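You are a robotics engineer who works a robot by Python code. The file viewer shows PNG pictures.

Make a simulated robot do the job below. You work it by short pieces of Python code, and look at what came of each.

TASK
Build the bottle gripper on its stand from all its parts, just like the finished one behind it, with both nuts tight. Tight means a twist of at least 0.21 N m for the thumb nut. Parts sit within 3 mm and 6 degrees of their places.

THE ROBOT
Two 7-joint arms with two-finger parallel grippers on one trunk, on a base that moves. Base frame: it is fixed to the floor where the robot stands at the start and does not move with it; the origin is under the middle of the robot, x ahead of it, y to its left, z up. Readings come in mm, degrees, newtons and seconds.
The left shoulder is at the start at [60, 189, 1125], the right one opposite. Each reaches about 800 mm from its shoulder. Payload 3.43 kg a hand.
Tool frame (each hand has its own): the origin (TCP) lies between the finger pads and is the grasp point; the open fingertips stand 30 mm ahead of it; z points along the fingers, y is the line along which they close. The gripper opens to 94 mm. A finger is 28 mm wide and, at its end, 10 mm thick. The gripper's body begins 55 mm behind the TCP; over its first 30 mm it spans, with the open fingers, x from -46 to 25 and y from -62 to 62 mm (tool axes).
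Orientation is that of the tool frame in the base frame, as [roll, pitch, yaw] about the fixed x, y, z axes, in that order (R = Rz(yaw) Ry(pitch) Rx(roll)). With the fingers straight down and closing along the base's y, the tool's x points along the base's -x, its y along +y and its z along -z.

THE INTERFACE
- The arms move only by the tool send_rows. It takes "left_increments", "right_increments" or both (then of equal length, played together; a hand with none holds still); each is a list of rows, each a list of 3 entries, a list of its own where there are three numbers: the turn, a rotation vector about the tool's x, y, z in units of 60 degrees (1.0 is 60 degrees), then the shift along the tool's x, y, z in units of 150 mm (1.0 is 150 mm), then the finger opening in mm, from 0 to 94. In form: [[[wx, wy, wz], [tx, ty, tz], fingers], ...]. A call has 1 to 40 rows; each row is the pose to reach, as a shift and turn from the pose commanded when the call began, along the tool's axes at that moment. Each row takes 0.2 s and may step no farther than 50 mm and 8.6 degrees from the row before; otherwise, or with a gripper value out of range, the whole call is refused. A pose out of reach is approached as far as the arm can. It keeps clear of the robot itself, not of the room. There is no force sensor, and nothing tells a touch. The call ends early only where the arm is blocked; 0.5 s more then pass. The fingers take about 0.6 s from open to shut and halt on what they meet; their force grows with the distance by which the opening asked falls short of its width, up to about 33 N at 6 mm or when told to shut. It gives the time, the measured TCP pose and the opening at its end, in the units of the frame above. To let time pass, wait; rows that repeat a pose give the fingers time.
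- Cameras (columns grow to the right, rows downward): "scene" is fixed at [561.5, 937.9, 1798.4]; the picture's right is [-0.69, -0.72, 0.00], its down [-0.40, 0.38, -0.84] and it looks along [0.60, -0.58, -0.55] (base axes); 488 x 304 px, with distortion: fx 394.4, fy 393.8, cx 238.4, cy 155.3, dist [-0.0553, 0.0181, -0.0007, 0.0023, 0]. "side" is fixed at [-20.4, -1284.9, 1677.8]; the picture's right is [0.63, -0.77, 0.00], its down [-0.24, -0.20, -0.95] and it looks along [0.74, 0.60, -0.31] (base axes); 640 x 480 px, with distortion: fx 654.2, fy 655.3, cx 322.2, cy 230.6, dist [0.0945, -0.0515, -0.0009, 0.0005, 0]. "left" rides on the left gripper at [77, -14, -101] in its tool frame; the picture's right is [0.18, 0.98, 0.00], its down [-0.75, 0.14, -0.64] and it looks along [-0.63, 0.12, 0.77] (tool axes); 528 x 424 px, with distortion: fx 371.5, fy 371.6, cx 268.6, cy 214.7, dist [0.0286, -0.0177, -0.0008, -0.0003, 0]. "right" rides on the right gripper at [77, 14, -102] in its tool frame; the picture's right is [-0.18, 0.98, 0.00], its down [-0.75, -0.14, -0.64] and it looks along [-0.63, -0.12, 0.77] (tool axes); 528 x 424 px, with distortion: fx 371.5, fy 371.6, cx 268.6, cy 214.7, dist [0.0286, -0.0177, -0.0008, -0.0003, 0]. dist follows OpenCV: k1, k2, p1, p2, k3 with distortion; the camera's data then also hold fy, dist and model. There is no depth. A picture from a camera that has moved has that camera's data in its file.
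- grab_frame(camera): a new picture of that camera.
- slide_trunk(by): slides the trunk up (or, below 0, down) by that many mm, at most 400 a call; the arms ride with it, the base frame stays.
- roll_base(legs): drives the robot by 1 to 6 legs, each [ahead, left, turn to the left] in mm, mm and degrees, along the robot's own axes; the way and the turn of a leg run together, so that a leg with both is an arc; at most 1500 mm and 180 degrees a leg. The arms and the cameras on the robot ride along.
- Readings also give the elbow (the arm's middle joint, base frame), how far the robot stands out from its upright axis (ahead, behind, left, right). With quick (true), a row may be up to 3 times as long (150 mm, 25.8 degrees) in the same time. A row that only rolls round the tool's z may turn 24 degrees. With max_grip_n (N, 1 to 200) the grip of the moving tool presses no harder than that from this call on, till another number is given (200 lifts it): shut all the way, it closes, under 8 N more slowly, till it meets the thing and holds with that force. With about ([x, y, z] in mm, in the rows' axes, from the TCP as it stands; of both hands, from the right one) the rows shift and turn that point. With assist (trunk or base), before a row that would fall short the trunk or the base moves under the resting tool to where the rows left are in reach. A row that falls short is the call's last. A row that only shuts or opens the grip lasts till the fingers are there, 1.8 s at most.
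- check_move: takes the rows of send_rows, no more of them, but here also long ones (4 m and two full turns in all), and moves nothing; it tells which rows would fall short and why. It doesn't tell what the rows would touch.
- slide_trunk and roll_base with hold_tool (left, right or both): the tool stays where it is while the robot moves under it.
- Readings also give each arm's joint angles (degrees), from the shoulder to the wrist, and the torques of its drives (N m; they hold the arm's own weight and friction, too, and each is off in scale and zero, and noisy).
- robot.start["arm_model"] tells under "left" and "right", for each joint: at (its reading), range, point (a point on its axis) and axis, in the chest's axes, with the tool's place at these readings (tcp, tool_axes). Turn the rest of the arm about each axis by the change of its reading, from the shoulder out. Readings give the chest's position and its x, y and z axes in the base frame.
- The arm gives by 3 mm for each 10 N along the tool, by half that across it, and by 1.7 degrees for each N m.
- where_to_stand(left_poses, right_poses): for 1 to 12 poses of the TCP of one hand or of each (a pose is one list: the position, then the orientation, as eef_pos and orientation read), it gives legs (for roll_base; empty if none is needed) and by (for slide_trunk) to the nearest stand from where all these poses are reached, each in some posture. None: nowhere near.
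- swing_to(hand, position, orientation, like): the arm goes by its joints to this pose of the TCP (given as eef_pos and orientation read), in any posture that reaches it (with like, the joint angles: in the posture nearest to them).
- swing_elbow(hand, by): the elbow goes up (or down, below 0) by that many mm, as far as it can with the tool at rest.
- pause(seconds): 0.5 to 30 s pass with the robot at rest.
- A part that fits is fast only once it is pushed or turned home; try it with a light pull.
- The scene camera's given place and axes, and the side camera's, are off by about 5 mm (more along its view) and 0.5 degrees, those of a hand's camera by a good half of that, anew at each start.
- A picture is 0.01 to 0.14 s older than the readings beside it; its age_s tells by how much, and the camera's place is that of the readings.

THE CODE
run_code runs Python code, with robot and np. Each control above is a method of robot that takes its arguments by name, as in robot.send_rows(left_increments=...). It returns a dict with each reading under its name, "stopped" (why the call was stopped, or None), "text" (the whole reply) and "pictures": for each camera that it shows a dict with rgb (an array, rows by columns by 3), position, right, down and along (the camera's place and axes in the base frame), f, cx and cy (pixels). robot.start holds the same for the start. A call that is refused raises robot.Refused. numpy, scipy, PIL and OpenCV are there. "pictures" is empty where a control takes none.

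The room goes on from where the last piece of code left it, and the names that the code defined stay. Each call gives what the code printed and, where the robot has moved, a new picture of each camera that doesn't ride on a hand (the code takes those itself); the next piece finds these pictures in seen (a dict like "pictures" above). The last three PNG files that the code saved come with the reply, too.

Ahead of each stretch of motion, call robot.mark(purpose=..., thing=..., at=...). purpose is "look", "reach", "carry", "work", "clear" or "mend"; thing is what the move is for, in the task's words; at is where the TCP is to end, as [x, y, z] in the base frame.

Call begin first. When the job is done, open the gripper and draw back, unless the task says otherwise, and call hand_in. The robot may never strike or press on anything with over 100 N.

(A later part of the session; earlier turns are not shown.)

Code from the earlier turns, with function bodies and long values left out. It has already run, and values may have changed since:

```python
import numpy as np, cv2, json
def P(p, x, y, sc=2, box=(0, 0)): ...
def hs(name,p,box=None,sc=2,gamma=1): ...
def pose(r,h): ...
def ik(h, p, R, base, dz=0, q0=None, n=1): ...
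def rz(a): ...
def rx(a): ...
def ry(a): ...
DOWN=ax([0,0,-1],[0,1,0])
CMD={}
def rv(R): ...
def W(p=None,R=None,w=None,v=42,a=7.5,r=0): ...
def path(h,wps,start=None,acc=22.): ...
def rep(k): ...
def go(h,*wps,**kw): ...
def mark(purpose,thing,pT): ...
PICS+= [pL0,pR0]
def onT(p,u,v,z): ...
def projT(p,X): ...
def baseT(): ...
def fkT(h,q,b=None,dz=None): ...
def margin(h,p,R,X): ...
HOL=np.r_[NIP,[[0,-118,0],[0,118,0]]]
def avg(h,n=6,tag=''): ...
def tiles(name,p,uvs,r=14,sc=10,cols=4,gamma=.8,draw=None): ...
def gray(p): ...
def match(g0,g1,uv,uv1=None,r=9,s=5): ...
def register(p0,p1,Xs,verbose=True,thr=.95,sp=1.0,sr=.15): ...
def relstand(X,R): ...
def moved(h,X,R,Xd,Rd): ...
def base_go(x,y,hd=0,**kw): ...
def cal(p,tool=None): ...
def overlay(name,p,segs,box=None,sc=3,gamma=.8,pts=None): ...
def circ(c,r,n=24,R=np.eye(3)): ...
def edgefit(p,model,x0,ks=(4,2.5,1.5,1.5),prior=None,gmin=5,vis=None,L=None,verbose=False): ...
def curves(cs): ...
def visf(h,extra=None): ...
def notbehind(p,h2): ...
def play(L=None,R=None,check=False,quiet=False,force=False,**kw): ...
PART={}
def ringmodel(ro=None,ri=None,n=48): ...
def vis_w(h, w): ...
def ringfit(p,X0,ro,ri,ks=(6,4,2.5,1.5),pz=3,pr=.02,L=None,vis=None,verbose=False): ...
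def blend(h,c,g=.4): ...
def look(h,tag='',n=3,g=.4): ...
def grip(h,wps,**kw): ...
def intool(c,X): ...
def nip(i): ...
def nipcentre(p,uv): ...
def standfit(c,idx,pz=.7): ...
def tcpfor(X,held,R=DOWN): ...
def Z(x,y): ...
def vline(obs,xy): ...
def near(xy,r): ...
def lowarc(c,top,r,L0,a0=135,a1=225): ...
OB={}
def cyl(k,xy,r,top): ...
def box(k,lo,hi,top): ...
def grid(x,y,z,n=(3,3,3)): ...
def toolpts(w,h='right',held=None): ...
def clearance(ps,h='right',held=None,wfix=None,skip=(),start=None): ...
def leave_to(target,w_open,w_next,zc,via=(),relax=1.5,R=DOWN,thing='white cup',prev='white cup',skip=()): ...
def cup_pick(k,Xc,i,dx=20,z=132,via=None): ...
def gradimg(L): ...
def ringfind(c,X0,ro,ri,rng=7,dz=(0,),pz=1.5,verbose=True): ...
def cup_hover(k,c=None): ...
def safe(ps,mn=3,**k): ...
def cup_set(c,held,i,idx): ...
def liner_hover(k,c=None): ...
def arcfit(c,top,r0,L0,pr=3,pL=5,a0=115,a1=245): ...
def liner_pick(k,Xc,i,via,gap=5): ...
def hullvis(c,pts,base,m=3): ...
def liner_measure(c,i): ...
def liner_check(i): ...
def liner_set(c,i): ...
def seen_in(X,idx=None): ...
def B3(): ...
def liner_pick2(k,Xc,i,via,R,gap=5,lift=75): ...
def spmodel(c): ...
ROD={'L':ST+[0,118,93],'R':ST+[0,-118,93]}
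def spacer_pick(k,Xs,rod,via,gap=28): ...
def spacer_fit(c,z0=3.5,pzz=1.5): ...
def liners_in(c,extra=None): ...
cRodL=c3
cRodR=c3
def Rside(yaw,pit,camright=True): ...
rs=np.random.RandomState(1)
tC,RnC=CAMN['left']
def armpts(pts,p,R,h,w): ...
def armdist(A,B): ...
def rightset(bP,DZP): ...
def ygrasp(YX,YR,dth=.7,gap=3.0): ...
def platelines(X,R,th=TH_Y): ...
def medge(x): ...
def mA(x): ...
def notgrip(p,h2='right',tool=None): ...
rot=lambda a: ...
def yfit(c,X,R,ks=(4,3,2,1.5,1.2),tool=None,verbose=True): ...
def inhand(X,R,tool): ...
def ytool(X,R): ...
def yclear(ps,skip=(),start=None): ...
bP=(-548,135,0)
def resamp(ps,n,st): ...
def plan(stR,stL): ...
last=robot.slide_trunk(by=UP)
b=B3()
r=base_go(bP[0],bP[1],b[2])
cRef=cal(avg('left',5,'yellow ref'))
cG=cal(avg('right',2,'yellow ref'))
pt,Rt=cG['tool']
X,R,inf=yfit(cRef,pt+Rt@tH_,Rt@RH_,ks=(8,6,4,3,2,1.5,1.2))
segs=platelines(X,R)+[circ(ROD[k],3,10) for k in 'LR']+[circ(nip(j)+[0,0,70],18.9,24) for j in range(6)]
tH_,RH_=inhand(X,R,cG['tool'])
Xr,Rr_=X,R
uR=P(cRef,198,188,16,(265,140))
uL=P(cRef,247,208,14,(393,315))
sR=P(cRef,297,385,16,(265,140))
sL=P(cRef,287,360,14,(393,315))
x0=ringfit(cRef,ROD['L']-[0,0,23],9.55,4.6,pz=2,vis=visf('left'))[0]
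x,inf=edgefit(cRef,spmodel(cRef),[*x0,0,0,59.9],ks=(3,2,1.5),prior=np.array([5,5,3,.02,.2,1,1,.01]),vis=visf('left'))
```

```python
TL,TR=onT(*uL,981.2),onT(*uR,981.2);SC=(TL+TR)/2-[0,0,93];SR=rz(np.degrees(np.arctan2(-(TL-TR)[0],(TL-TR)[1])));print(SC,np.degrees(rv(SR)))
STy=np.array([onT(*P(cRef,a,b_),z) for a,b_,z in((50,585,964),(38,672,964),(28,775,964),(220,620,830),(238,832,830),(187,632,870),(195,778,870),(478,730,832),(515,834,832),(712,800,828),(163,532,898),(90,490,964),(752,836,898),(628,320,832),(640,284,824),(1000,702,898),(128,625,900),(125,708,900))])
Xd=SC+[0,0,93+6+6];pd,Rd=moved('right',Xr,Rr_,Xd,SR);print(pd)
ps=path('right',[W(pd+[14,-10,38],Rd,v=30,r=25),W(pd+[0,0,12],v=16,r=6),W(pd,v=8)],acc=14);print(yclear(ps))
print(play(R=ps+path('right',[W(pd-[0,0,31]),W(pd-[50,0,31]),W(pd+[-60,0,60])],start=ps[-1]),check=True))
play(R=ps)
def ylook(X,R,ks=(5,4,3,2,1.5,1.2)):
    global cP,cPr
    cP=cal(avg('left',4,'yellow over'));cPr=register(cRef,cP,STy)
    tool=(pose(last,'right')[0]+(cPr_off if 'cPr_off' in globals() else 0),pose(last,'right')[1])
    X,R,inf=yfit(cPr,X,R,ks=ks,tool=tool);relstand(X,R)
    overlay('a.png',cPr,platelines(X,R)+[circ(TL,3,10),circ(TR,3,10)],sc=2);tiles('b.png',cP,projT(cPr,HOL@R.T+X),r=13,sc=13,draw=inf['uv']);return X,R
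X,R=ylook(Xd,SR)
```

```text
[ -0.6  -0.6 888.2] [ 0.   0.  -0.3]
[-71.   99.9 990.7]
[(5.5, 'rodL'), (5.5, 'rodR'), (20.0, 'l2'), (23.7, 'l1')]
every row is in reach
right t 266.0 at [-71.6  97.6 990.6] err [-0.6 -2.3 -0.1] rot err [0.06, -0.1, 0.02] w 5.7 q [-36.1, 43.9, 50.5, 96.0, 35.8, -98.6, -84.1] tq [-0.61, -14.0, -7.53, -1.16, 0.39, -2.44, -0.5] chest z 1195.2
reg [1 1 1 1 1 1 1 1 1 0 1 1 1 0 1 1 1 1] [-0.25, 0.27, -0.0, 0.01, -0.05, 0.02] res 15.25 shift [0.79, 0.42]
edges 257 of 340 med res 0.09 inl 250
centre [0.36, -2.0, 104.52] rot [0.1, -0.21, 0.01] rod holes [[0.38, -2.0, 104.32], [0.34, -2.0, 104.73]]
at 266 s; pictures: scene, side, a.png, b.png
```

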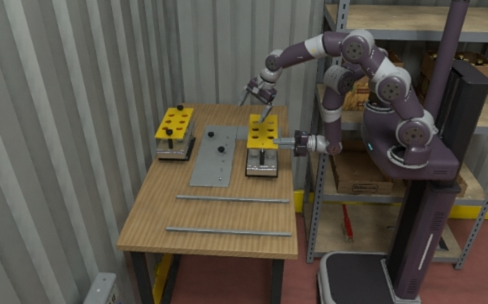

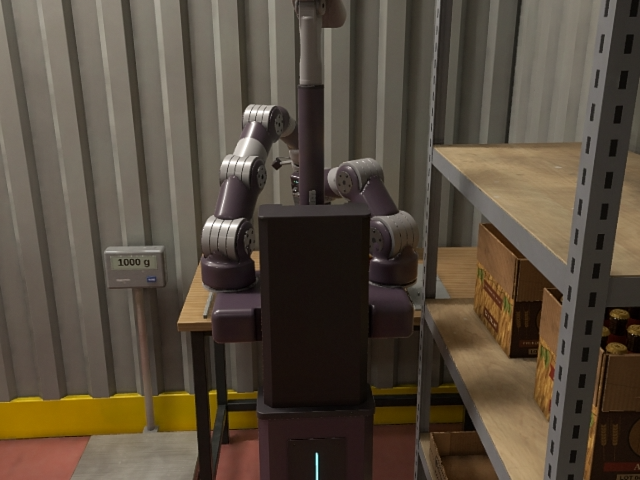

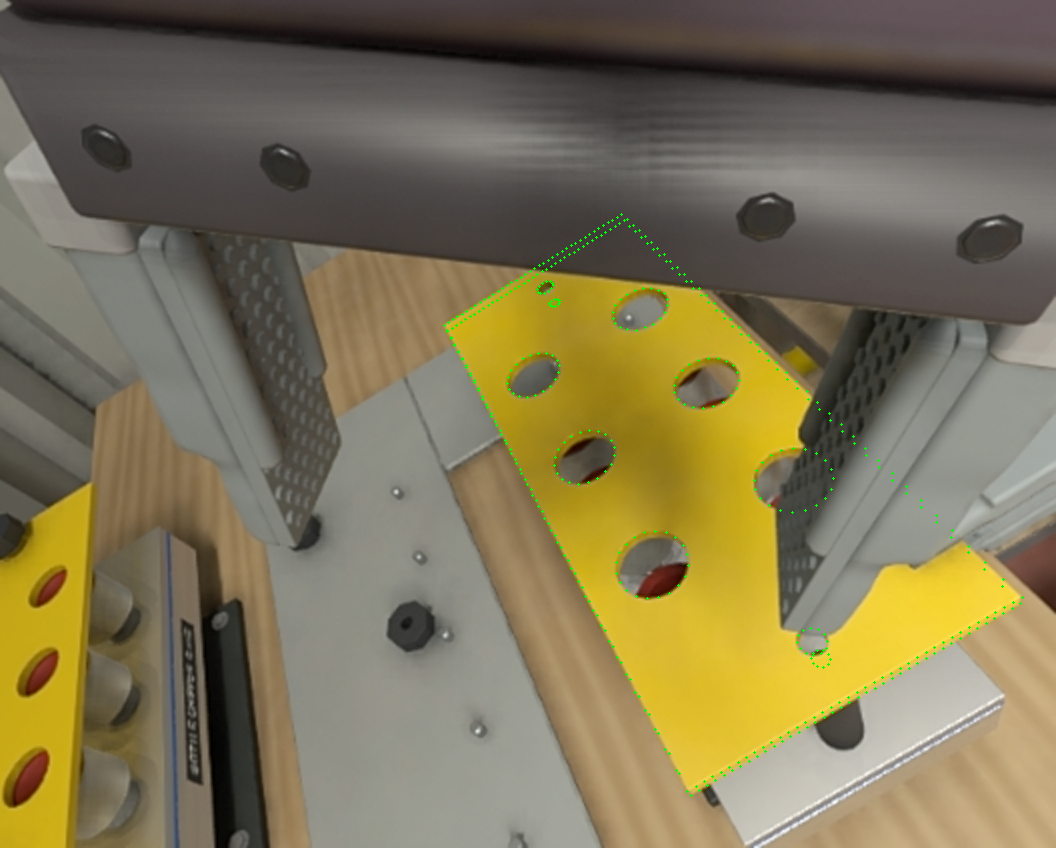

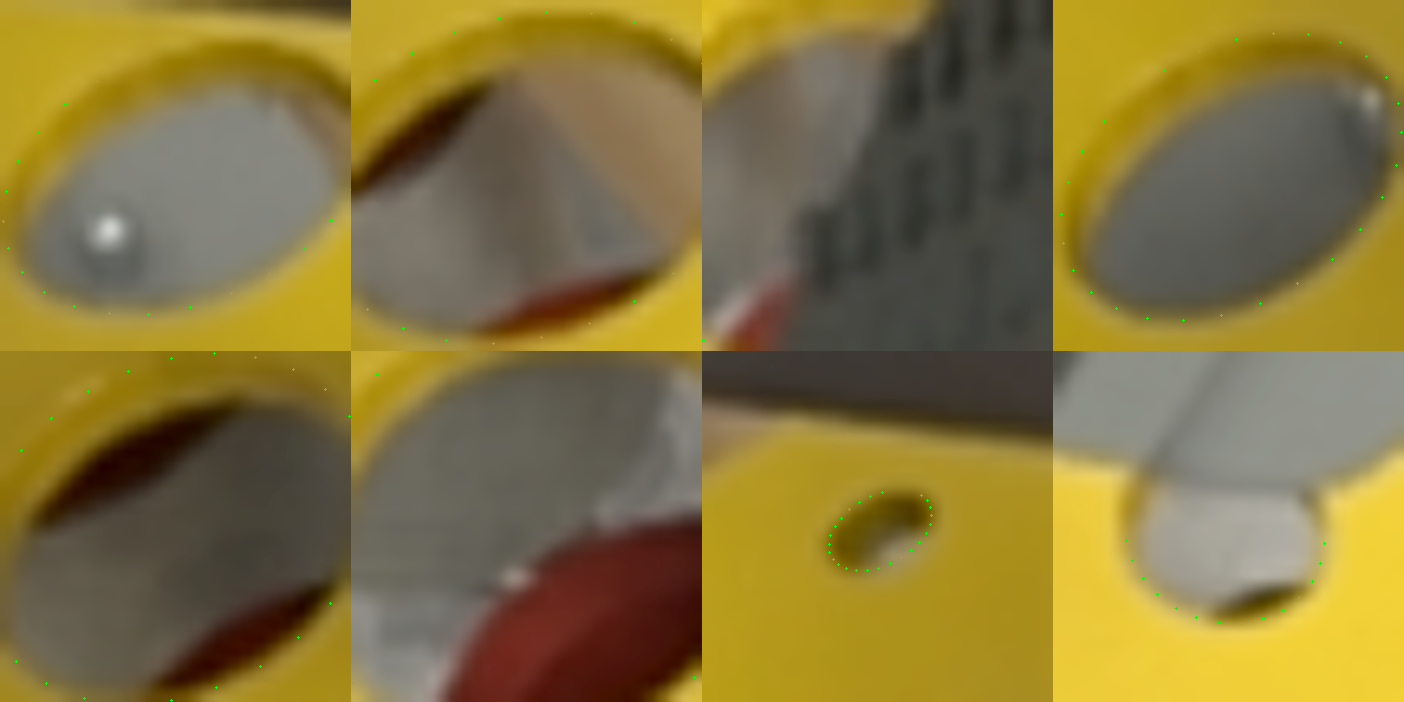

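```python
g0,g1=gray(cRef),gray(cP);uv0=projT(cRef,STy);m=[match(g0,g1,uv) for uv in uv0];d=np.array([a[0] for a in m])-uv0;print(np.c_[d,[a[1] for a in m]].round(2).tolist())
good=(np.linalg.norm(d-np.median(d,0),axis=1)<.6)&(np.array([a[1] for a in m])>.95)
STy=np.vstack([STy[good]]);cPr=register(cRef,cP,STy);X,R,inf=yfit(cPr,X,R,ks=(2,1.5,1.2));relstand(X,R)
pd,Rd=moved('right',X,R,SC+[0,0,93+6+1.8],SR);print(pd-CMD['right'][0])
go('right',W(pd,Rd,v=4))
X,R=ylook(SC+[0,0,100.8],SR,ks=(3,2,1.5,1.2))
```

```text
[[-0.26, 0.25, 1.0], [-0.29, 0.41, 1.0], [-0.2, 0.29, 1.0], [-0.19, 0.23, 0.99], [-0.19, 0.38, 1.0], [-0.2, 0.36, 0.99], [-0.25, 0.35, 0.98], [-0.01, 0.26, 0.97], [-0.14, 0.29, 1.0], [-2.04, -3.13, 0.94], [-0.26, 0.19, 1.0], [-0.3, 0.23, 1.0], [0.07, 0.58, 1.0], [8.16, 6.26, 0.47], [15.23, 1.9, 0.98], [0.28, 0.42, 0.96], [-0.29, 0.14, 0.99], [-0.34, 0.44, 0.99]]
reg [1 1 1 1 1 1 1 1 1 1 1 1 1 1 1] [0.08, 0.45, 0.1, -0.01, -0.01, 0.01] res 0.15 shift [-0.17, 0.32]
edges 257 of 340 med res 0.09 inl 250
centre [0.45, -1.94, 104.75] rot [0.07, -0.17, 0.01] rod holes [[0.47, -1.94, 104.6], [0.44, -1.94, 104.9]]
[-0.4  1.9 -3.9]
right t 266.8 at [-71.2 101.4 985.5] err [ 0.3 -0.4 -1.3] rot err [0.13, -0.26, -0.08] w 5.7 q [-36.7, 44.9, 50.4, 95.0, 36.5, -98.5, -84.0] tq [-0.66, -14.25, -7.62, -1.15, 0.28, -2.49, -0.5] chest z 1195.2
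reg [1 1 1 1 1 1 1 1 1 1 1 1 1 1 1] [0.04, 0.4, 0.12, -0.01, -0.0, 0.02] res 0.15 shift [-0.14, 0.32]
edges 269 of 340 med res 0.11 inl 256
centre [-0.43, 0.32, 99.74] rot [0.12, -0.22, -0.01] rod holes [[-0.44, 0.32, 99.49], [-0.41, 0.32, 99.98]]
at 267 s; pictures: scene, side, a.png, b.png
```

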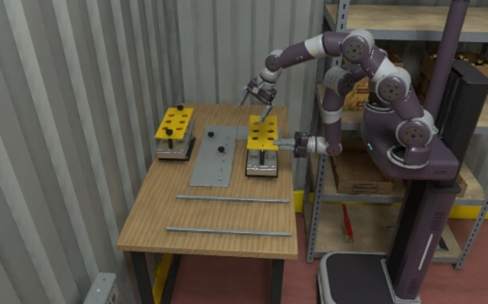

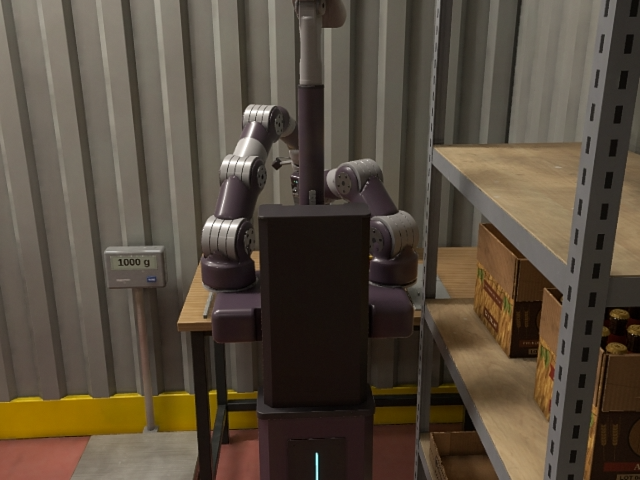

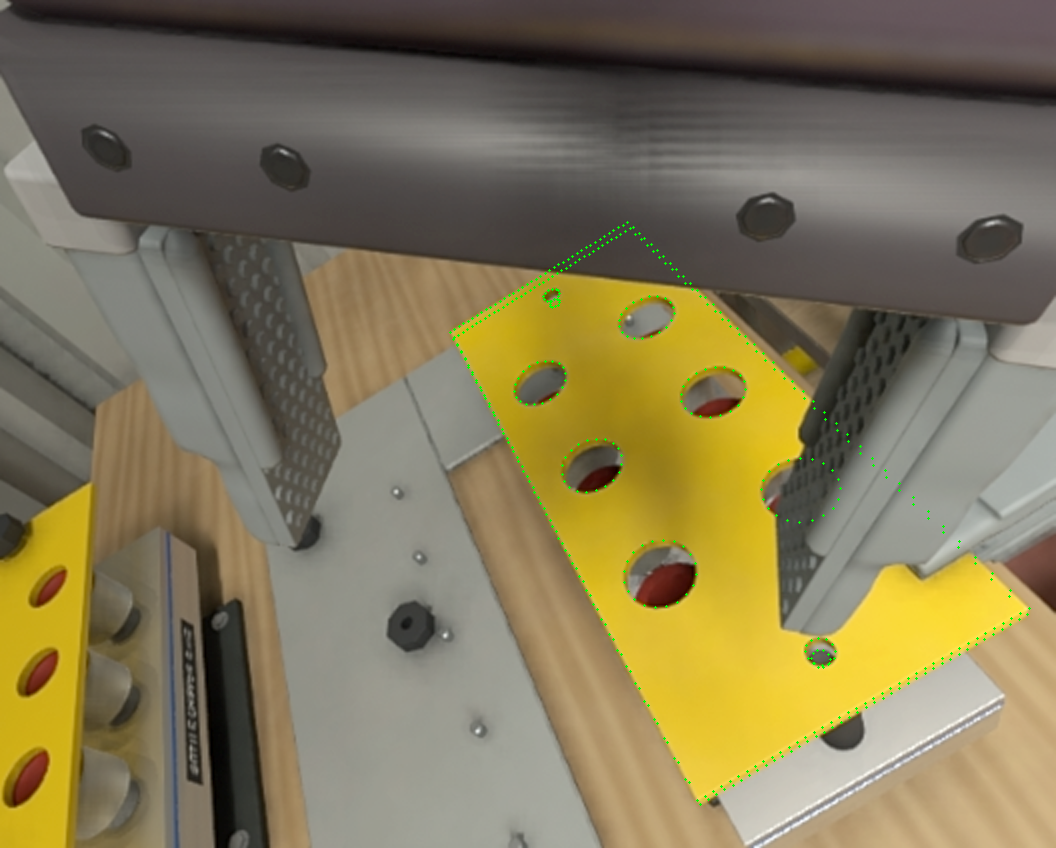

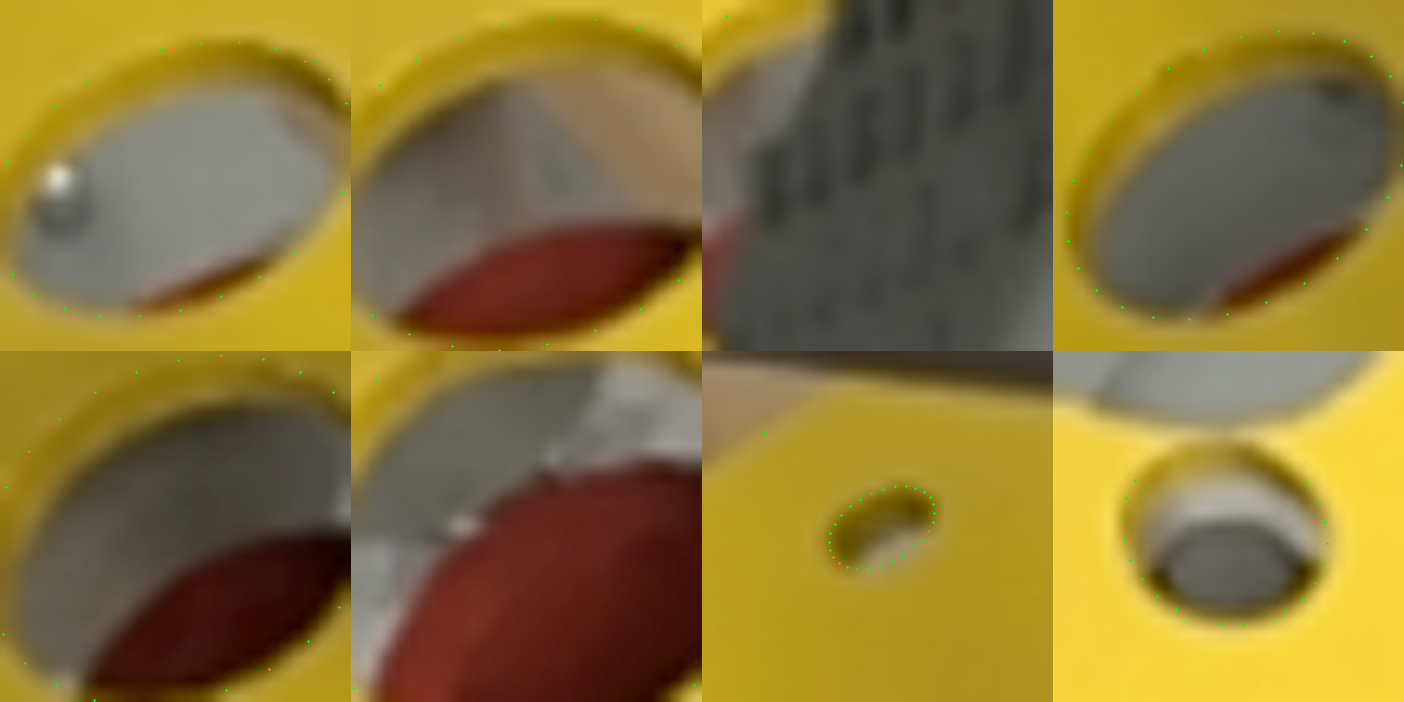

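```python
mark('carry','yellow plate',CMD['right'][0]-[0,0,24])
p0=CMD['right'][0];go('right',W(p0+[.3,-.2,-2],v=3,r=1),W(p0+[.3,-.2,-9],v=4))
X,R=ylook(X+[.3,-.2,-9],R,ks=(5,3,2,1.5,1.2))
```

```text
right t 267.7 at [-73.6  99.5 975.8] err [-2.5 -2.1 -2. ] rot err [0.13, -0.36, -0.08] w 5.7 q [-36.7, 46.9, 50.5, 93.3, 36.5, -98.9, -83.7] tq [-0.45, -14.79, -7.52, -0.91, 0.24, -2.43, -0.51] chest z 1195.1
reg [1 1 1 1 1 1 1 1 1 1 1 1 1 1 1] [-0.03, 0.38, 0.12, -0.0, -0.01, 0.02] res 0.18 shift [-0.14, 0.31]
edges 283 of 340 med res 0.09 inl 262
centre [-0.58, 0.09, 90.28] rot [0.06, -0.18, -0.03] rod holes [[-0.63, 0.09, 90.15], [-0.52, 0.09, 90.4]]
at 268 s; pictures: scene, side, a.png, b.png
```

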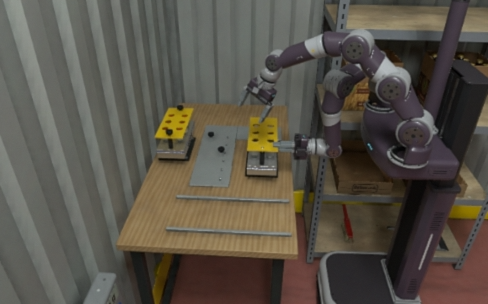

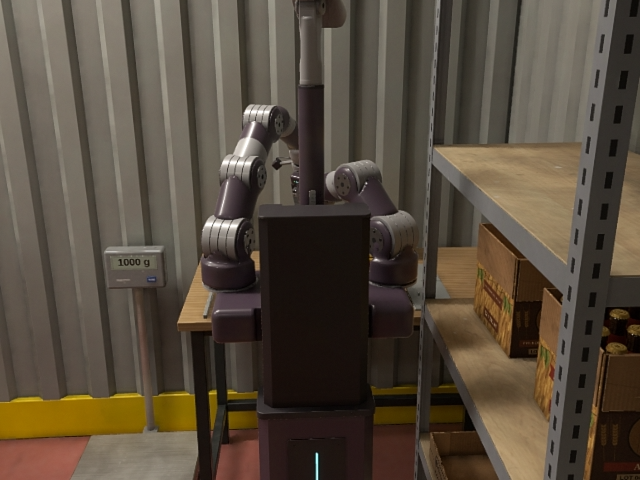

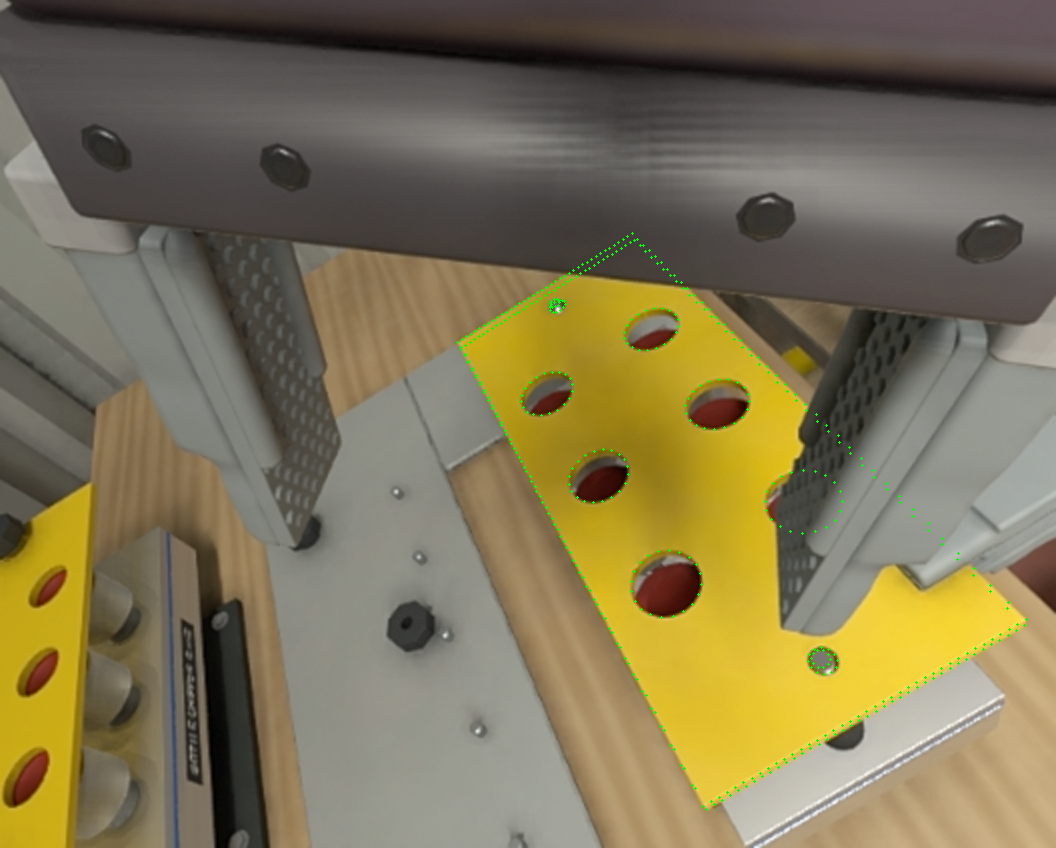

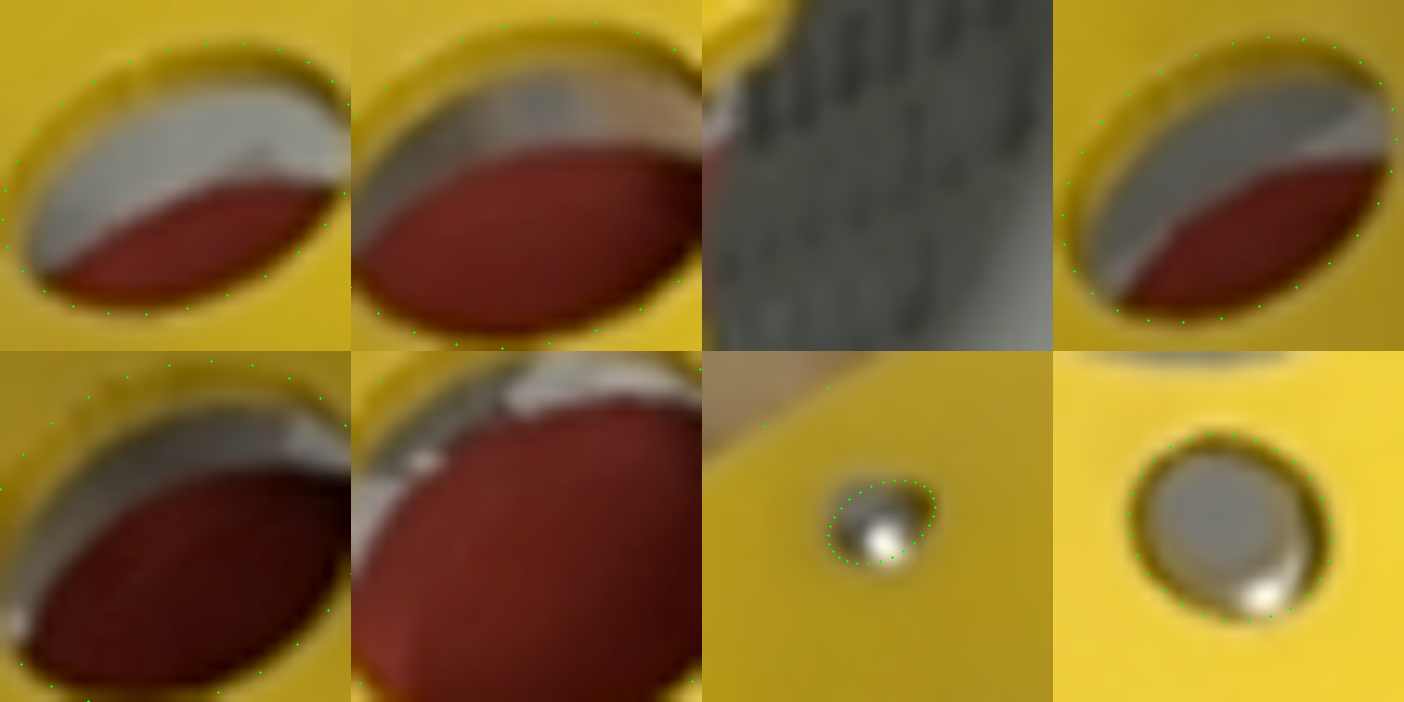

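```python
p0=CMD['right'][0];go('right',W(p0+[.5,0,-11],v=8,r=1),W(p0+[.5,0,-14.8],v=3))
X,R=ylook(X+[.5,0,-14.4],R,ks=(5,3,2,1.5,1.2))
cG=cal(avg('right',3,'yellow down'));hs('b.png',cG,None,2,.7)
```

```text
right t 268.8 at [-72.7 100.2 962.1] err [-2.  -1.4 -0.9] rot err [-0.17, -0.37, 0.02] w 6.0 q [-36.7, 49.9, 50.7, 90.8, 36.4, -99.4, -83.6] tq [-0.57, -14.33, -7.37, -0.9, 0.49, -2.33, -0.42] chest z 1195.2
reg [1 1 1 1 1 1 1 1 1 1 1 1 1 1 1] [-0.27, 0.4, 0.04, -0.01, -0.04, 0.02] res 0.16 shift [-0.16, 0.26]
edges 279 of 340 med res 0.2 inl 233
centre [-0.43, 2.34, 79.35] rot [0.22, -0.74, 0.17] rod holes [[-0.09, 2.34, 78.91], [-0.78, 2.34, 79.79]]
at 269 s; pictures: scene, side, a.png, b.png
```

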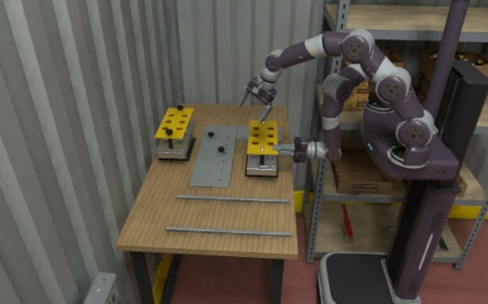

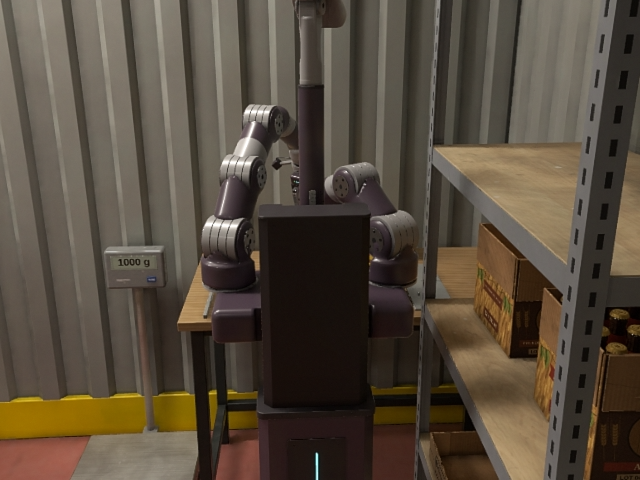

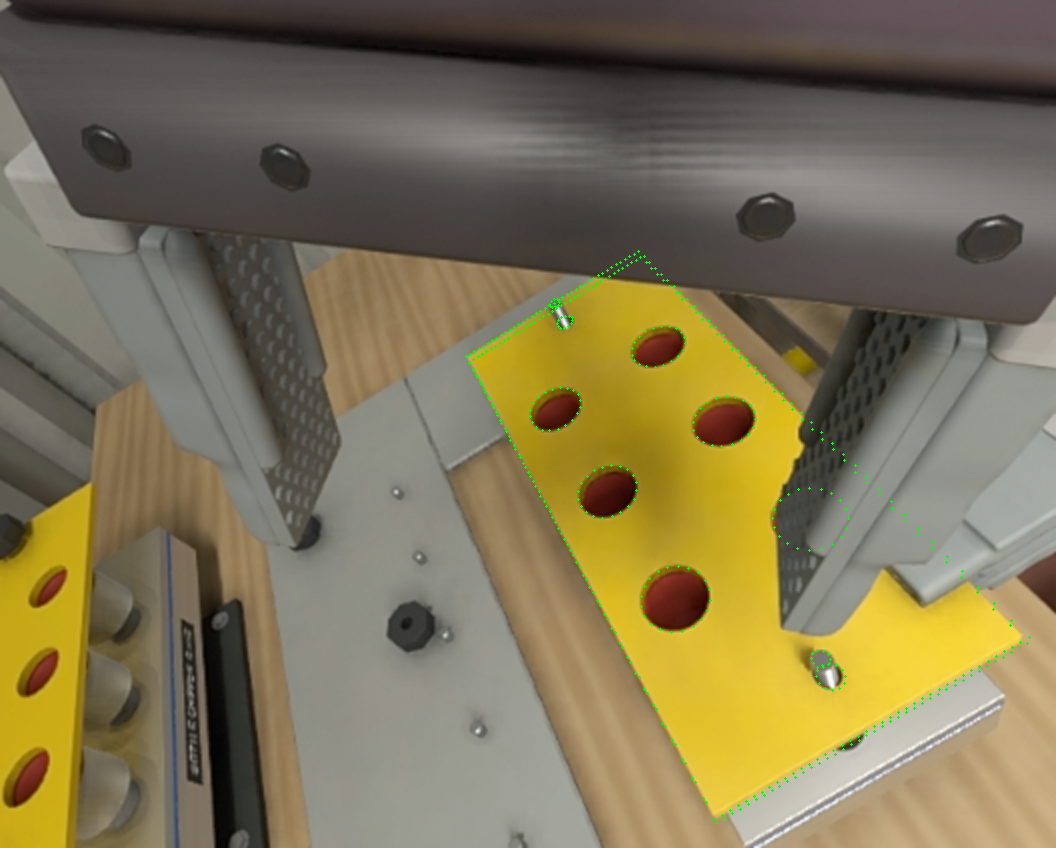

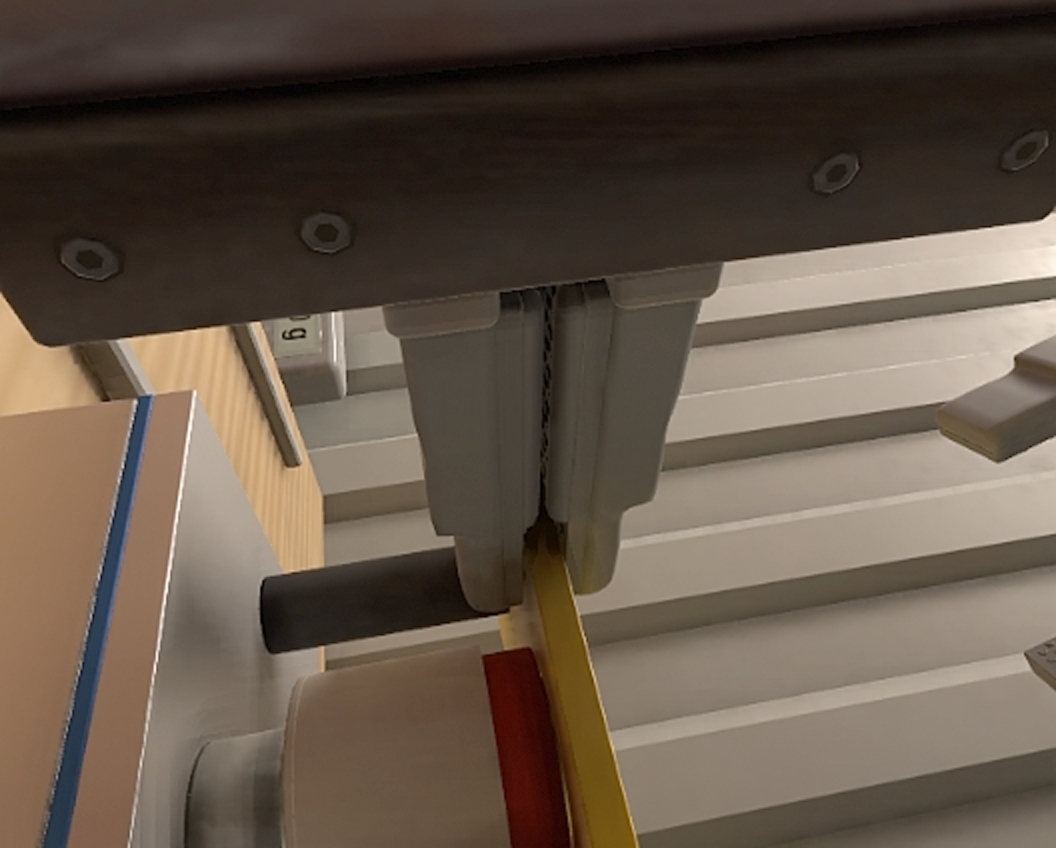

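```python
X,R,inf=yfit(cPr,SC+[-.4,0,76],SR,ks=(1.5,1.2,1.2));relstand(X,R)
bN=(-312,125,.35);dzN=70.
needN=np.array([[-3+a,s*118,z] for s in(1,-1) for z in(964,985,1005) for a in(-18,18)],float)
res=[]
for it in range(60000):
    R_=rz(rs.uniform(-110,-70))@ry(rs.uniform(-55,-10))@rx(rs.uniform(-20,20))@DOWN
    C=np.array([rs.uniform(-40,40),rs.uniform(300,460),rs.uniform(1050,1250)]);p=C-R_@tC
    T_=toolpts(94,'left')@R_.T+p
    if np.linalg.norm(T_[:,:2]-[-3,117.4],axis=1).min()<140 or T_[:,2].min()<1010: continue
    m=margin('left',p,R_,needN)
    if m.min()<8: continue
    res.append((np.linalg.norm(C-[-3,117,985])+.5*abs(C[0]+3),m.min(),p,R_,C))
res.sort(key=lambda r:r[0]);print(len(res));VN=[]
for r in res[:150]:
    q,e,pts=ik('left',r[2],r[3],bN,dzN,q0=[10,10,20,100,20,30,-100])
    if e<.5 and 14<q[5]<52 and abs(q[4])<100:
        print(len(VN),round(r[0]),round(r[1]),r[2].round(),r[4].round(),r[3][:,2].round(2),q.round(),pts[5].round());VN.append(r)
        if len(VN)>9: break
```

```text
edges 273 of 340 med res 0.08 inl 247
centre [-0.54, 0.17, 76.72] rot [-0.09, -0.21, 0.08] rod holes [[-0.37, 0.17, 76.91], [-0.71, 0.17, 76.53]]
5214
0 311 17 [   9.  280. 1065.] [   0.  398. 1115.] [-0.1 -0.5 -0.9] [  14.    2.   34.  117.   40.   47. -137.] [  20.  382. 1242.]
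1 311 34 [   7.  288. 1046.] [  -1.  411. 1082.] [-0.1 -0.6 -0.8] [  19.    5.   38.  113.   45.   50. -148.] [  18.  410. 1211.]
2 312 38 [  10.  283. 1067.] [  -2.  405. 1105.] [ 0.1 -0.6 -0.8] [  19.   -5.   42.  116.   50.   47. -156.] [  -6.  399. 1234.]
3 314 16 [  12.  279. 1057.] [  13.  398. 1104.] [-0.1 -0.5 -0.9] [  13.    3.   35.  115.   40.   48. -144.] [  27.  383. 1233.]
4 315 38 [  -9.  288. 1053.] [  -8.  412. 1090.] [-0.1 -0.6 -0.8] [  20.    1.   39.  116.   44.   50. -154.] [   2.  408. 1219.]
5 317 22 [  -4.  289. 1045.] [ -16.  411. 1086.] [-0.  -0.6 -0.8] [  19.   -0.   41.  116.   46.   46. -150.] [  -3.  404. 1215.]
6 318 10 [   4.  286. 1064.] [ -10.  402. 1117.] [-0.1 -0.5 -0.9] [  14.    4.   31.  117.   36.   49. -128.] [  26.  386. 1241.]
7 318 12 [  10.  295. 1051.] [  -3.  414. 1097.] [ 0.  -0.5 -0.8] [  18.    0.   39.  115.   44.   45. -147.] [   8.  402. 1226.]
8 319 46 [  16.  292. 1063.] [  -1.  416. 1092.] [ 0.2 -0.6 -0.8] [  23.   -8.   49.  113.   56.   49. -168.] [ -19.  418. 1221.]
9 320 54 [ -10.  283. 1060.] [ -22.  407. 1092.] [-0.  -0.6 -0.8] [  21.    1.   39.  117.   47.   52. -150.] [  -4.  411. 1220.]
at 269 s; pictures: none, as the robot has not moved
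```

```python
def octmodel(x):
    # x: centre xyz of the top face, apothem, angle of a flat's normal (deg), hole radius
    cs=[('c',x[:3],x[5],20)]
    for k in range(8):
        a=np.radians(x[4]+45*k);n=np.array([np.cos(a),np.sin(a),0]);t=np.array([-n[1],n[0],0]);h=x[3]*np.tan(np.pi/8)*.75
        cs.append(('l',x[:3]+n*x[3]-t*h,x[:3]+n*x[3]+t*h,8))
    return curves(cs)
def octfind(c,X0,ap=15.,rh=4.2,rng=6,pz=1.,pa=1.,vis=None,angs=range(0,45,3),step=.8):
    gx,gy=gradimg(np.stack([cv2.GaussianBlur(c['rgb'][...,i].astype(np.float32),(0,0),.9) for i in range(3)],-1));vis=vis or vis_w(c['h'],c['w']);best=(-1,);X0=np.array(X0,float)
    offs=np.array([[a,b_,0] for a in np.arange(-rng,rng+.1,step) for b_ in np.arange(-rng,rng+.1,step)])
    for an in angs:
        A,B=octmodel(np.r_[X0,ap,an,rh]);t=projT(c,B)-projT(c,A);t/=np.linalg.norm(t,axis=1)[:,None];n=np.tile(np.c_[t[:,1],-t[:,0]],(len(offs),1))
        uv=projT(c,(A[None]+offs[:,None]).reshape(-1,3));i=np.clip(uv.round().astype(int),0,[527,423])
        g=np.linalg.norm(gx[i[:,1],i[:,0]]*n[:,:1]+gy[i[:,1],i[:,0]]*n[:,1:],axis=1)*vis(uv);s_=np.sqrt(g).reshape(len(offs),-1);s_=s_[:,:20].sum(1)*2+s_[:,20:].sum(1);j=s_.argmax()
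        if s_[j]>best[0]: best=(s_[j],X0+offs[j],an)
    x,inf=edgefit(c,octmodel,[*best[1],ap,best[2],rh],ks=(2.5,2,1.5),prior=np.array([10,10,pz,pa,10,pa]),vis=vis,gmin=3);return x,inf
print(seen_in([183.5,-80.5,845]));print(seen_in([243.6,-211.4,845]))
for i,k in((75,'n2'),(79,'n2'),(78,'n1'),(77,'n1')):
    c=cal(PICS[i]);x,inf=octfind(c,[*PART[k][:2],845],pz=.01);print(i,k,x.round(2).tolist(),inf['inl'],inf['n'])
    g=np.array([527,423])-projT(c,x[None,:3])[0];bx=tuple(int(v) for v in(g[0]-50,g[1]-45,g[0]+50,g[1]+60))
    if i!=77: overlay({75:'a.png',79:'b.png',78:'c.png'}[i],c,[octmodel(x)[0]],box=bx,sc=8,gamma=.6)
```

```text
[(1, 'first', [269.0, 270.0], 531), (3, 'in', [229.0, 50.0], 465), (14, 'stand', [235.0, 177.0], 530), (16, 'stand', [235.0, 177.0], 530), (17, 'gasket over', [235.0, 178.0], 530), (18, 'gasket over', [235.0, 178.0], 530), (19, 'gasket on', [235.0, 178.0], 530), (20, 'gasket on', [235.0, 178.0], 530), (21, '', [170.0, 24.0], 359), (22, 'gasket down', [235.0, 178.0], 530), (25, 'board', [95.0, 106.0], 458), (28, 'steel', [358.0, 16.0], 685), (29, 'stand', [286.0, 211.0], 545), (30, 'steel', [319.0, 179.0], 732), (31, 'steel over', [286.0, 210.0], 542), (33, 'plate over', [287.0, 210.0], 543), (34, 'plate over', [286.0, 210.0], 543), (35, 'plate over', [287.0, 210.0], 543), (36, 'plate over', [286.0, 210.0], 543), (37, 'plate over', [287.0, 210.0], 543), (39, 'plate over', [286.0, 210.0], 542), (41, 'stand', [293.0, 217.0], 552), (44, 'stand', [312.0, 234.0], 585), (46, 'board', [223.0, 152.0], 404), (49, 'cup over', [134.0, 230.0], 352), (50, 'cup in', [137.0, 282.0], 351), (52, 'cup over', [204.0, 221.0], 330), (53, 'cup in', [209.0, 273.0], 328), (54, 'w4 hover', [403.0, 28.0], 185), (55, 'cup over', [272.0, 215.0], 319), (56, 'cup in', [280.0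, 264.0], 315), (58, 'cup over', [173.0, 263.0], 418), (59, 'cup in', [161.0, 323.0], 394), (61, 'cup over', [226.0, 256.0], 399), (62, 'cup in', [228.0, 316.0], 375), (64, 'cup over', [289.0, 250.0], 390), (65, 'cup in', [292.0, 309.0], 364), (66, 'r2 hover', [153.0, 144.0], 196), (67, 'liner held', [136.0, 169.0], 178), (68, 'liner over', [215.0, 228.0], 367), (69, 'liner in', [213.0, 241.0], 356), (70, 'liner in', [212.0, 255.0], 343), (73, 'liner over', [155.0, 235.0], 390), (74, 'liner in', [145.0, 263.0], 367), (77, 'liner over', [280.0, 222.0], 358), (78, 'liner in', [279.0, 246.0], 330), (81, 'liner over', [176.0, 278.0], 429), (82, 'liner in', [170.0, 305.0], 410), (85, 'liner over', [230.0, 272.0], 413), (86, 'liner in', [230.0, 299.0], 390), (89, 'liner over', [288.0, 266.0], 402), (90, 'liner in', [291.0, 289.0], 378), (91, 's2 hover', [505.0, 290.0], 334), (93, 'spacer over', [133.0, 230.0], 473), (94, 'spacer on', [124.0, 249.0], 449), (95, 'spacer down', [99.0, 306.0], 402), (96, 's1 hover', [491.0, 345.0], 392), (97, 'spacer held', [513.0, 384.0], 375), (98, 'spacer over', [331.0, 201.0], 421), (99, 'spacer on', [335.0, 222.0], 391), (100, 'spacer down', [349.0, 280.0], 339), (110, 'yellow ref', [320.0, 113.0], 521), (112, 'yellow over', [320.0, 113.0], 521), (113, 'yellow over', [320.0, 113.0], 521), (114, 'yellow over', [320.0, 113.0], 521), (115, 'yellow over', [321.0, 113.0], 521)]
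[(1, 'first', [194.0, 306.0], 608), (3, 'in', [141.0, 118.0], 518), (5, 'gasket', [23.0, 329.0], 233), (14, 'stand', [152.0, 179.0], 609), (16, 'stand', [152.0, 179.0], 609), (17, 'gasket over', [152.0, 180.0], 609), (18, 'gasket over', [152.0, 180.0], 609), (19, 'gasket on', [152.0, 180.0], 609), (20, 'gasket on', [152.0, 180.0], 609), (21, '', [216.0, 133.0], 454), (22, 'gasket down', [152.0, 180.0], 609), (23, '', [194.0, 36.0], 483), (25, 'board', [71.0, 209.0], 532), (28, 'steel', [335.0, 34.0], 821), (29, 'stand', [246.0, 278.0], 623), (30, 'steel', [305.0, 168.0], 871), (31, 'steel over', [246.0, 278.0], 620), (33, 'plate over', [247.0, 278.0], 620), (34, 'plate over', [247.0, 278.0], 620), (35, 'plate over', [247.0, 278.0], 620), (36, 'plate over', [247.0, 278.0], 620), (37, 'plate over', [247.0, 278.0], 620), (39, 'plate over', [246.0, 278.0], 619), (41, 'stand', [253.0, 283.0], 630), (44, 'stand', [272.0, 295.0], 664), (46, 'board', [179.0, 250.0], 479), (49, 'cup over', [37.0, 290.0], 458), (50, 'cup in', [38.0, 335.0], 462), (52, 'cup over', [97.0, 283.0], 422), (53, 'cup in', [99.0, 329.0], 425), (54, 'w4 hover', [161.0, 189.0], 220), (55, 'cup over', [154.0, 279.0], 394), (56, 'cup in', [159.0, 322.0], 396), (58, 'cup over', [88.0, 309.0], 519), (59, 'cup in', [68.0, 366.0], 502), (60, 'w5 hover', [378.0, 217.0], 236), (61, 'cup over', [133.0, 305.0], 488), (62, 'cup in', [127.0, 361.0], 471), (63, 'w6 hover', [362.0, 296.0], 291), (64, 'cup over', [187.0, 299.0], 463), (65, 'cup in', [181.0, 355.0], 444), (68, 'liner over', [117.0, 284.0], 457), (69, 'liner in', [112.0, 297.0], 447), (70, 'liner in', [107.0, 311.0], 437), (73, 'liner over', [66.0, 288.0], 492), (74, 'liner in', [51.0, 316.0], 475), (75, 'r3 hover', [270.0, 203.0], 205), (76, 'liner held',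 [272.0, 229.0], 189), (77, 'liner over', [172.0, 278.0], 431), (78, 'liner in', [162.0, 303.0], 408), (79, 'r4 hover', [403.0, 86.0], 182), (80, 'liner held', [416.0, 106.0], 165), (81, 'liner over', [92.0, 322.0], 531), (82, 'liner in', [82.0, 348.0], 516), (85, 'liner over', [139.0, 318.0], 502), (86, 'liner in', [133.0, 344.0], 483), (89, 'liner over', [189.0, 312.0], 477), (90, 'liner in', [185.0, 336.0], 456), (91, 's2 hover', [334.0, 350.0], 358), (92, 'spacer held', [343.0, 389.0], 343), (93, 'spacer over', [59.0, 276.0], 576), (94, 'spacer on', [46.0, 296.0], 557), (95, 'spacer down', [13.0, 353.0], 520), (96, 's1 hover', [342.0, 389.0], 422), (98, 'spacer over', [231.0, 254.0], 473), (99, 'spacer on', [227.0, 276.0], 447), (100, 'spacer down', [223.0, 334.0], 401), (110, 'yellow ref', [373.0, 160.0], 621), (112, 'yellow over', [373.0, 161.0], 621), (113, 'yellow over', [373.0, 161.0], 621), (114, 'yellow over', [373.0, 161.0], 621), (115, 'yellow over', [373.0, 160.0], 621)]
75 n2 [251.2, -214.0, 845.0, 14.87, 22.77, 4.43] 73 84
79 n2 [250.19, -214.09, 845.0, 14.65, 22.6, 4.62] 61 75
78 n1 [186.8, -80.46, 845.0, 14.89, 26.9, 4.33] 78 84
77 n1 [185.11, -80.98, 845.0, 14.85, 26.45, 4.35] 77 84
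at 269 s; pictures: a.png, b.png, c.png
```

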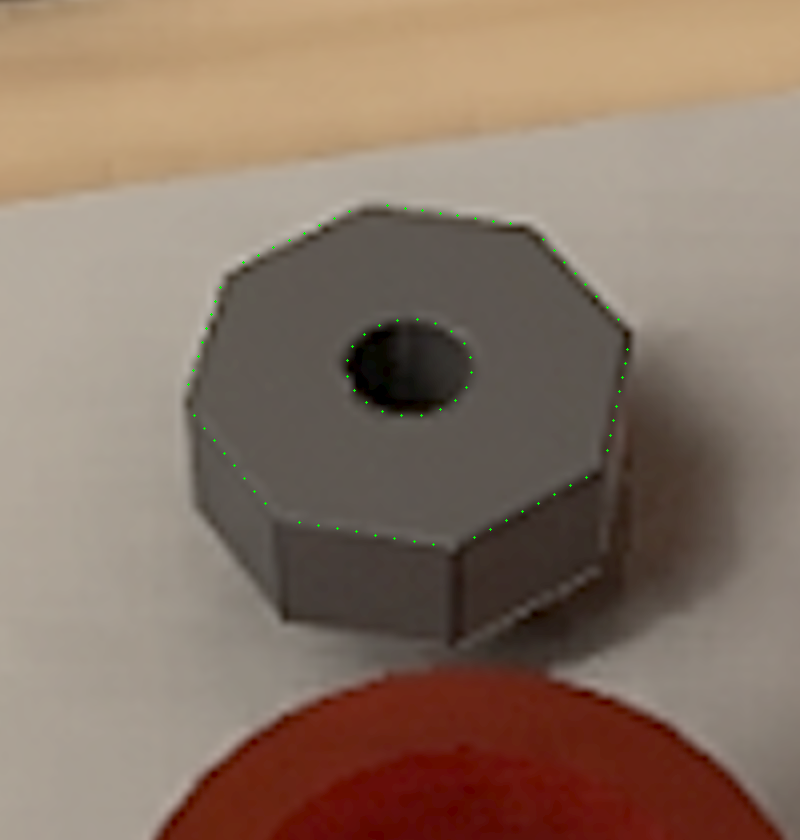

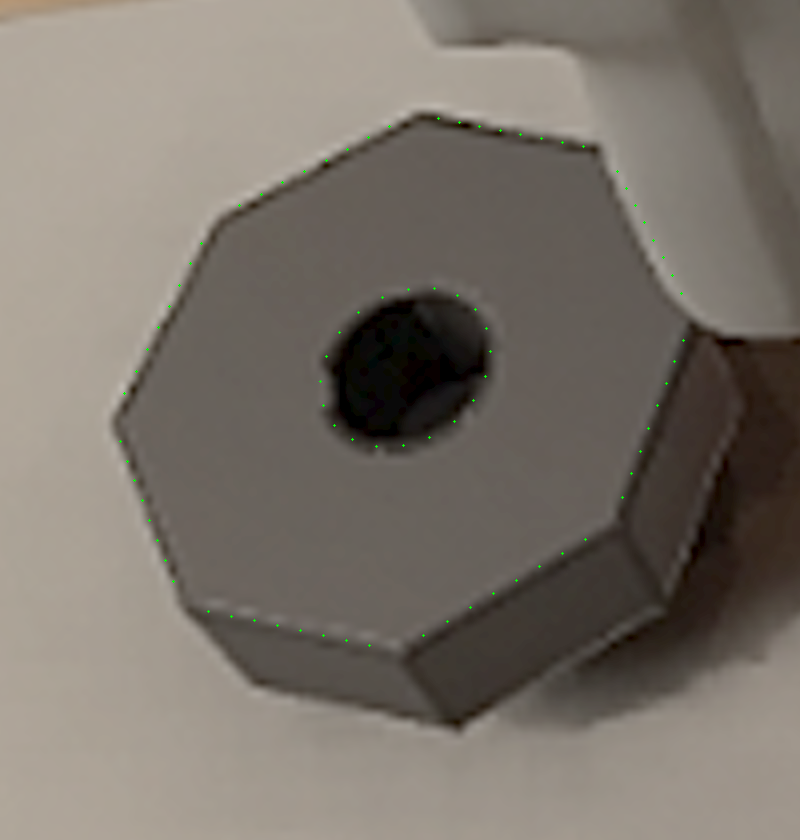

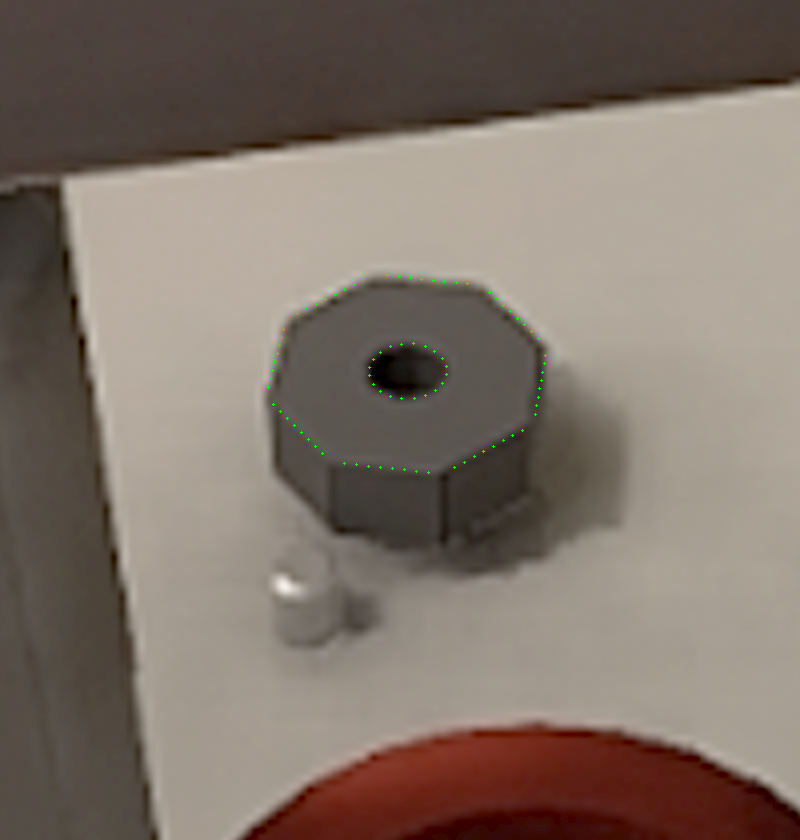

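```python
PART['n1']=np.array([186,-80.7,845.]);PART['n2']=np.array([250.7,-214,845.]);NA={'n1':26.7,'n2':22.7}
for k in('n1','n2'): cyl(k,PART[k],16,845.5)
OB['yel']=('b',np.array([-63.,-138.6]),np.array([57.,137.4]),965.)
RVn=rz(-88)@ry(-28)@DOWN;pVn=np.array([6,284,1072.]);print(RVn[:,2],margin('left',pVn,RVn,needN).min(),ik('left',pVn,RVn,bN,dzN,q0=[14,2,34,117,40,47,-137])[:2])
T_=toolpts(94,'left')@RVn.T+pVn;print(np.linalg.norm(T_[:,:2]-[-3,117.4],axis=1).min(),T_[:,2].min())
b=B3();dz=baseT()[1];dB=np.array([bN[0]-b[0],bN[1]-b[1],0]);print(dB)
p0,R0,_=CMD['right'];st=(p0+[0,0,.4],R0,20.)
psR=path('right',[W(p0+[-38,0,0],v=16,r=10),W(p0+[-44,-10,60],v=36,r=30),W([-100,60,1082],None,50)],start=st)
psL=path('left',[W([-50,250,1140],r=60),W(pVn-dB,RVn)])
n=max(len(psR),len(psL));psR=resamp(psR,n,st);psL=resamp(psL,n,CMD['left'])
qr=last['right_joint angles'];ql=last['left_joint angles'];o=[]
for (pr,Rr,_),(pl,Rl,_) in zip(psR,psL):
    qr,er,ptr=ik('right',pr,Rr,b,dz,q0=qr);ql,el,ptl=ik('left',pl,Rl,b,dz,q0=ql);o.append((er,el,round(ql[5]),round(armdist(armpts(ptr,pr,Rr,'right',30),armpts(ptl,pl,Rl,'left',94)))))
print(o,qr.round());print(play(L=[CMD['left']]+psL,R=[st]+psR,check=True))
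RN1=rz(161.7)@DOWN;pS1=np.array([186,-80.7,1078.])-dB
q1,e,_=ik('right',pS1,RN1,b,dz,q0=[2,10,20,100,0,40,-160]);print(q1.round(),e)
for t in np.linspace(0,1,9):
    p,R_,pts=fkT('right',qr+t*(q1-qr));print(p.round(),R_[:,2].round(2),(toolpts(50)@R_.T+p)[:,2].min().round())
```

```text
[ 0.  -0.5 -0.9] 12.2886 (array([  14. ,   -2.9,   33.6,  120.1,   41.4,   43.8, -136.5]), np.float64(0.0))
143.39896810155278 1038.9389703352297
[227.5  -7.3   0. ]
[(np.float64(0.0), np.float64(0.0), 41, 99), (np.float64(0.0), np.float64(0.0), 37, 105), (np.float64(0.0), np.float64(0.0), 33, 112), (np.float64(0.0), np.float64(0.0), 30, 116), (np.float64(0.0), np.float64(0.0), 29, 119), (np.float64(0.0), np.float64(0.0), 30, 121), (np.float64(0.0), np.float64(0.0), 32, 123), (np.float64(0.0), np.float64(0.0), 34, 132), (np.float64(0.0), np.float64(0.0), 37, 135), (np.float64(0.0), np.float64(0.0), 39, 145), (np.float64(0.0), np.float64(0.0), 41, 156), (np.float64(0.0), np.float64(0.0), 42, 163)] [-32.  23.  50. 118.  32. -99. -84.]
every row is in reach
[   3.   27.   17.   85.    0.   51. -164.] 0.0
[-100.   60. 1082.] [ 1.  0. -0.] 1020.0
[ -65.   60. 1048.] [ 1.  -0.  -0.2] 995.0
[ -37.   60. 1023.] [ 0.9  0.  -0.4] 977.0
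[ -17.   58. 1008.] [ 0.8  0.  -0.6] 960.0
[  -6.   49. 1002.] [ 0.7  0.1 -0.7] 955.0
[  -2.   31. 1007.] [ 0.5  0.1 -0.8] 961.0
[  -6.    4. 1021.] [ 0.4  0.1 -0.9] 979.0
[ -20.  -32. 1044.] [ 0.2  0.  -1. ] 1008.0
[ -41.  -73. 1078.] [ 0. -0. -1.] 1048.0
at 269 s; pictures: scene, side
```

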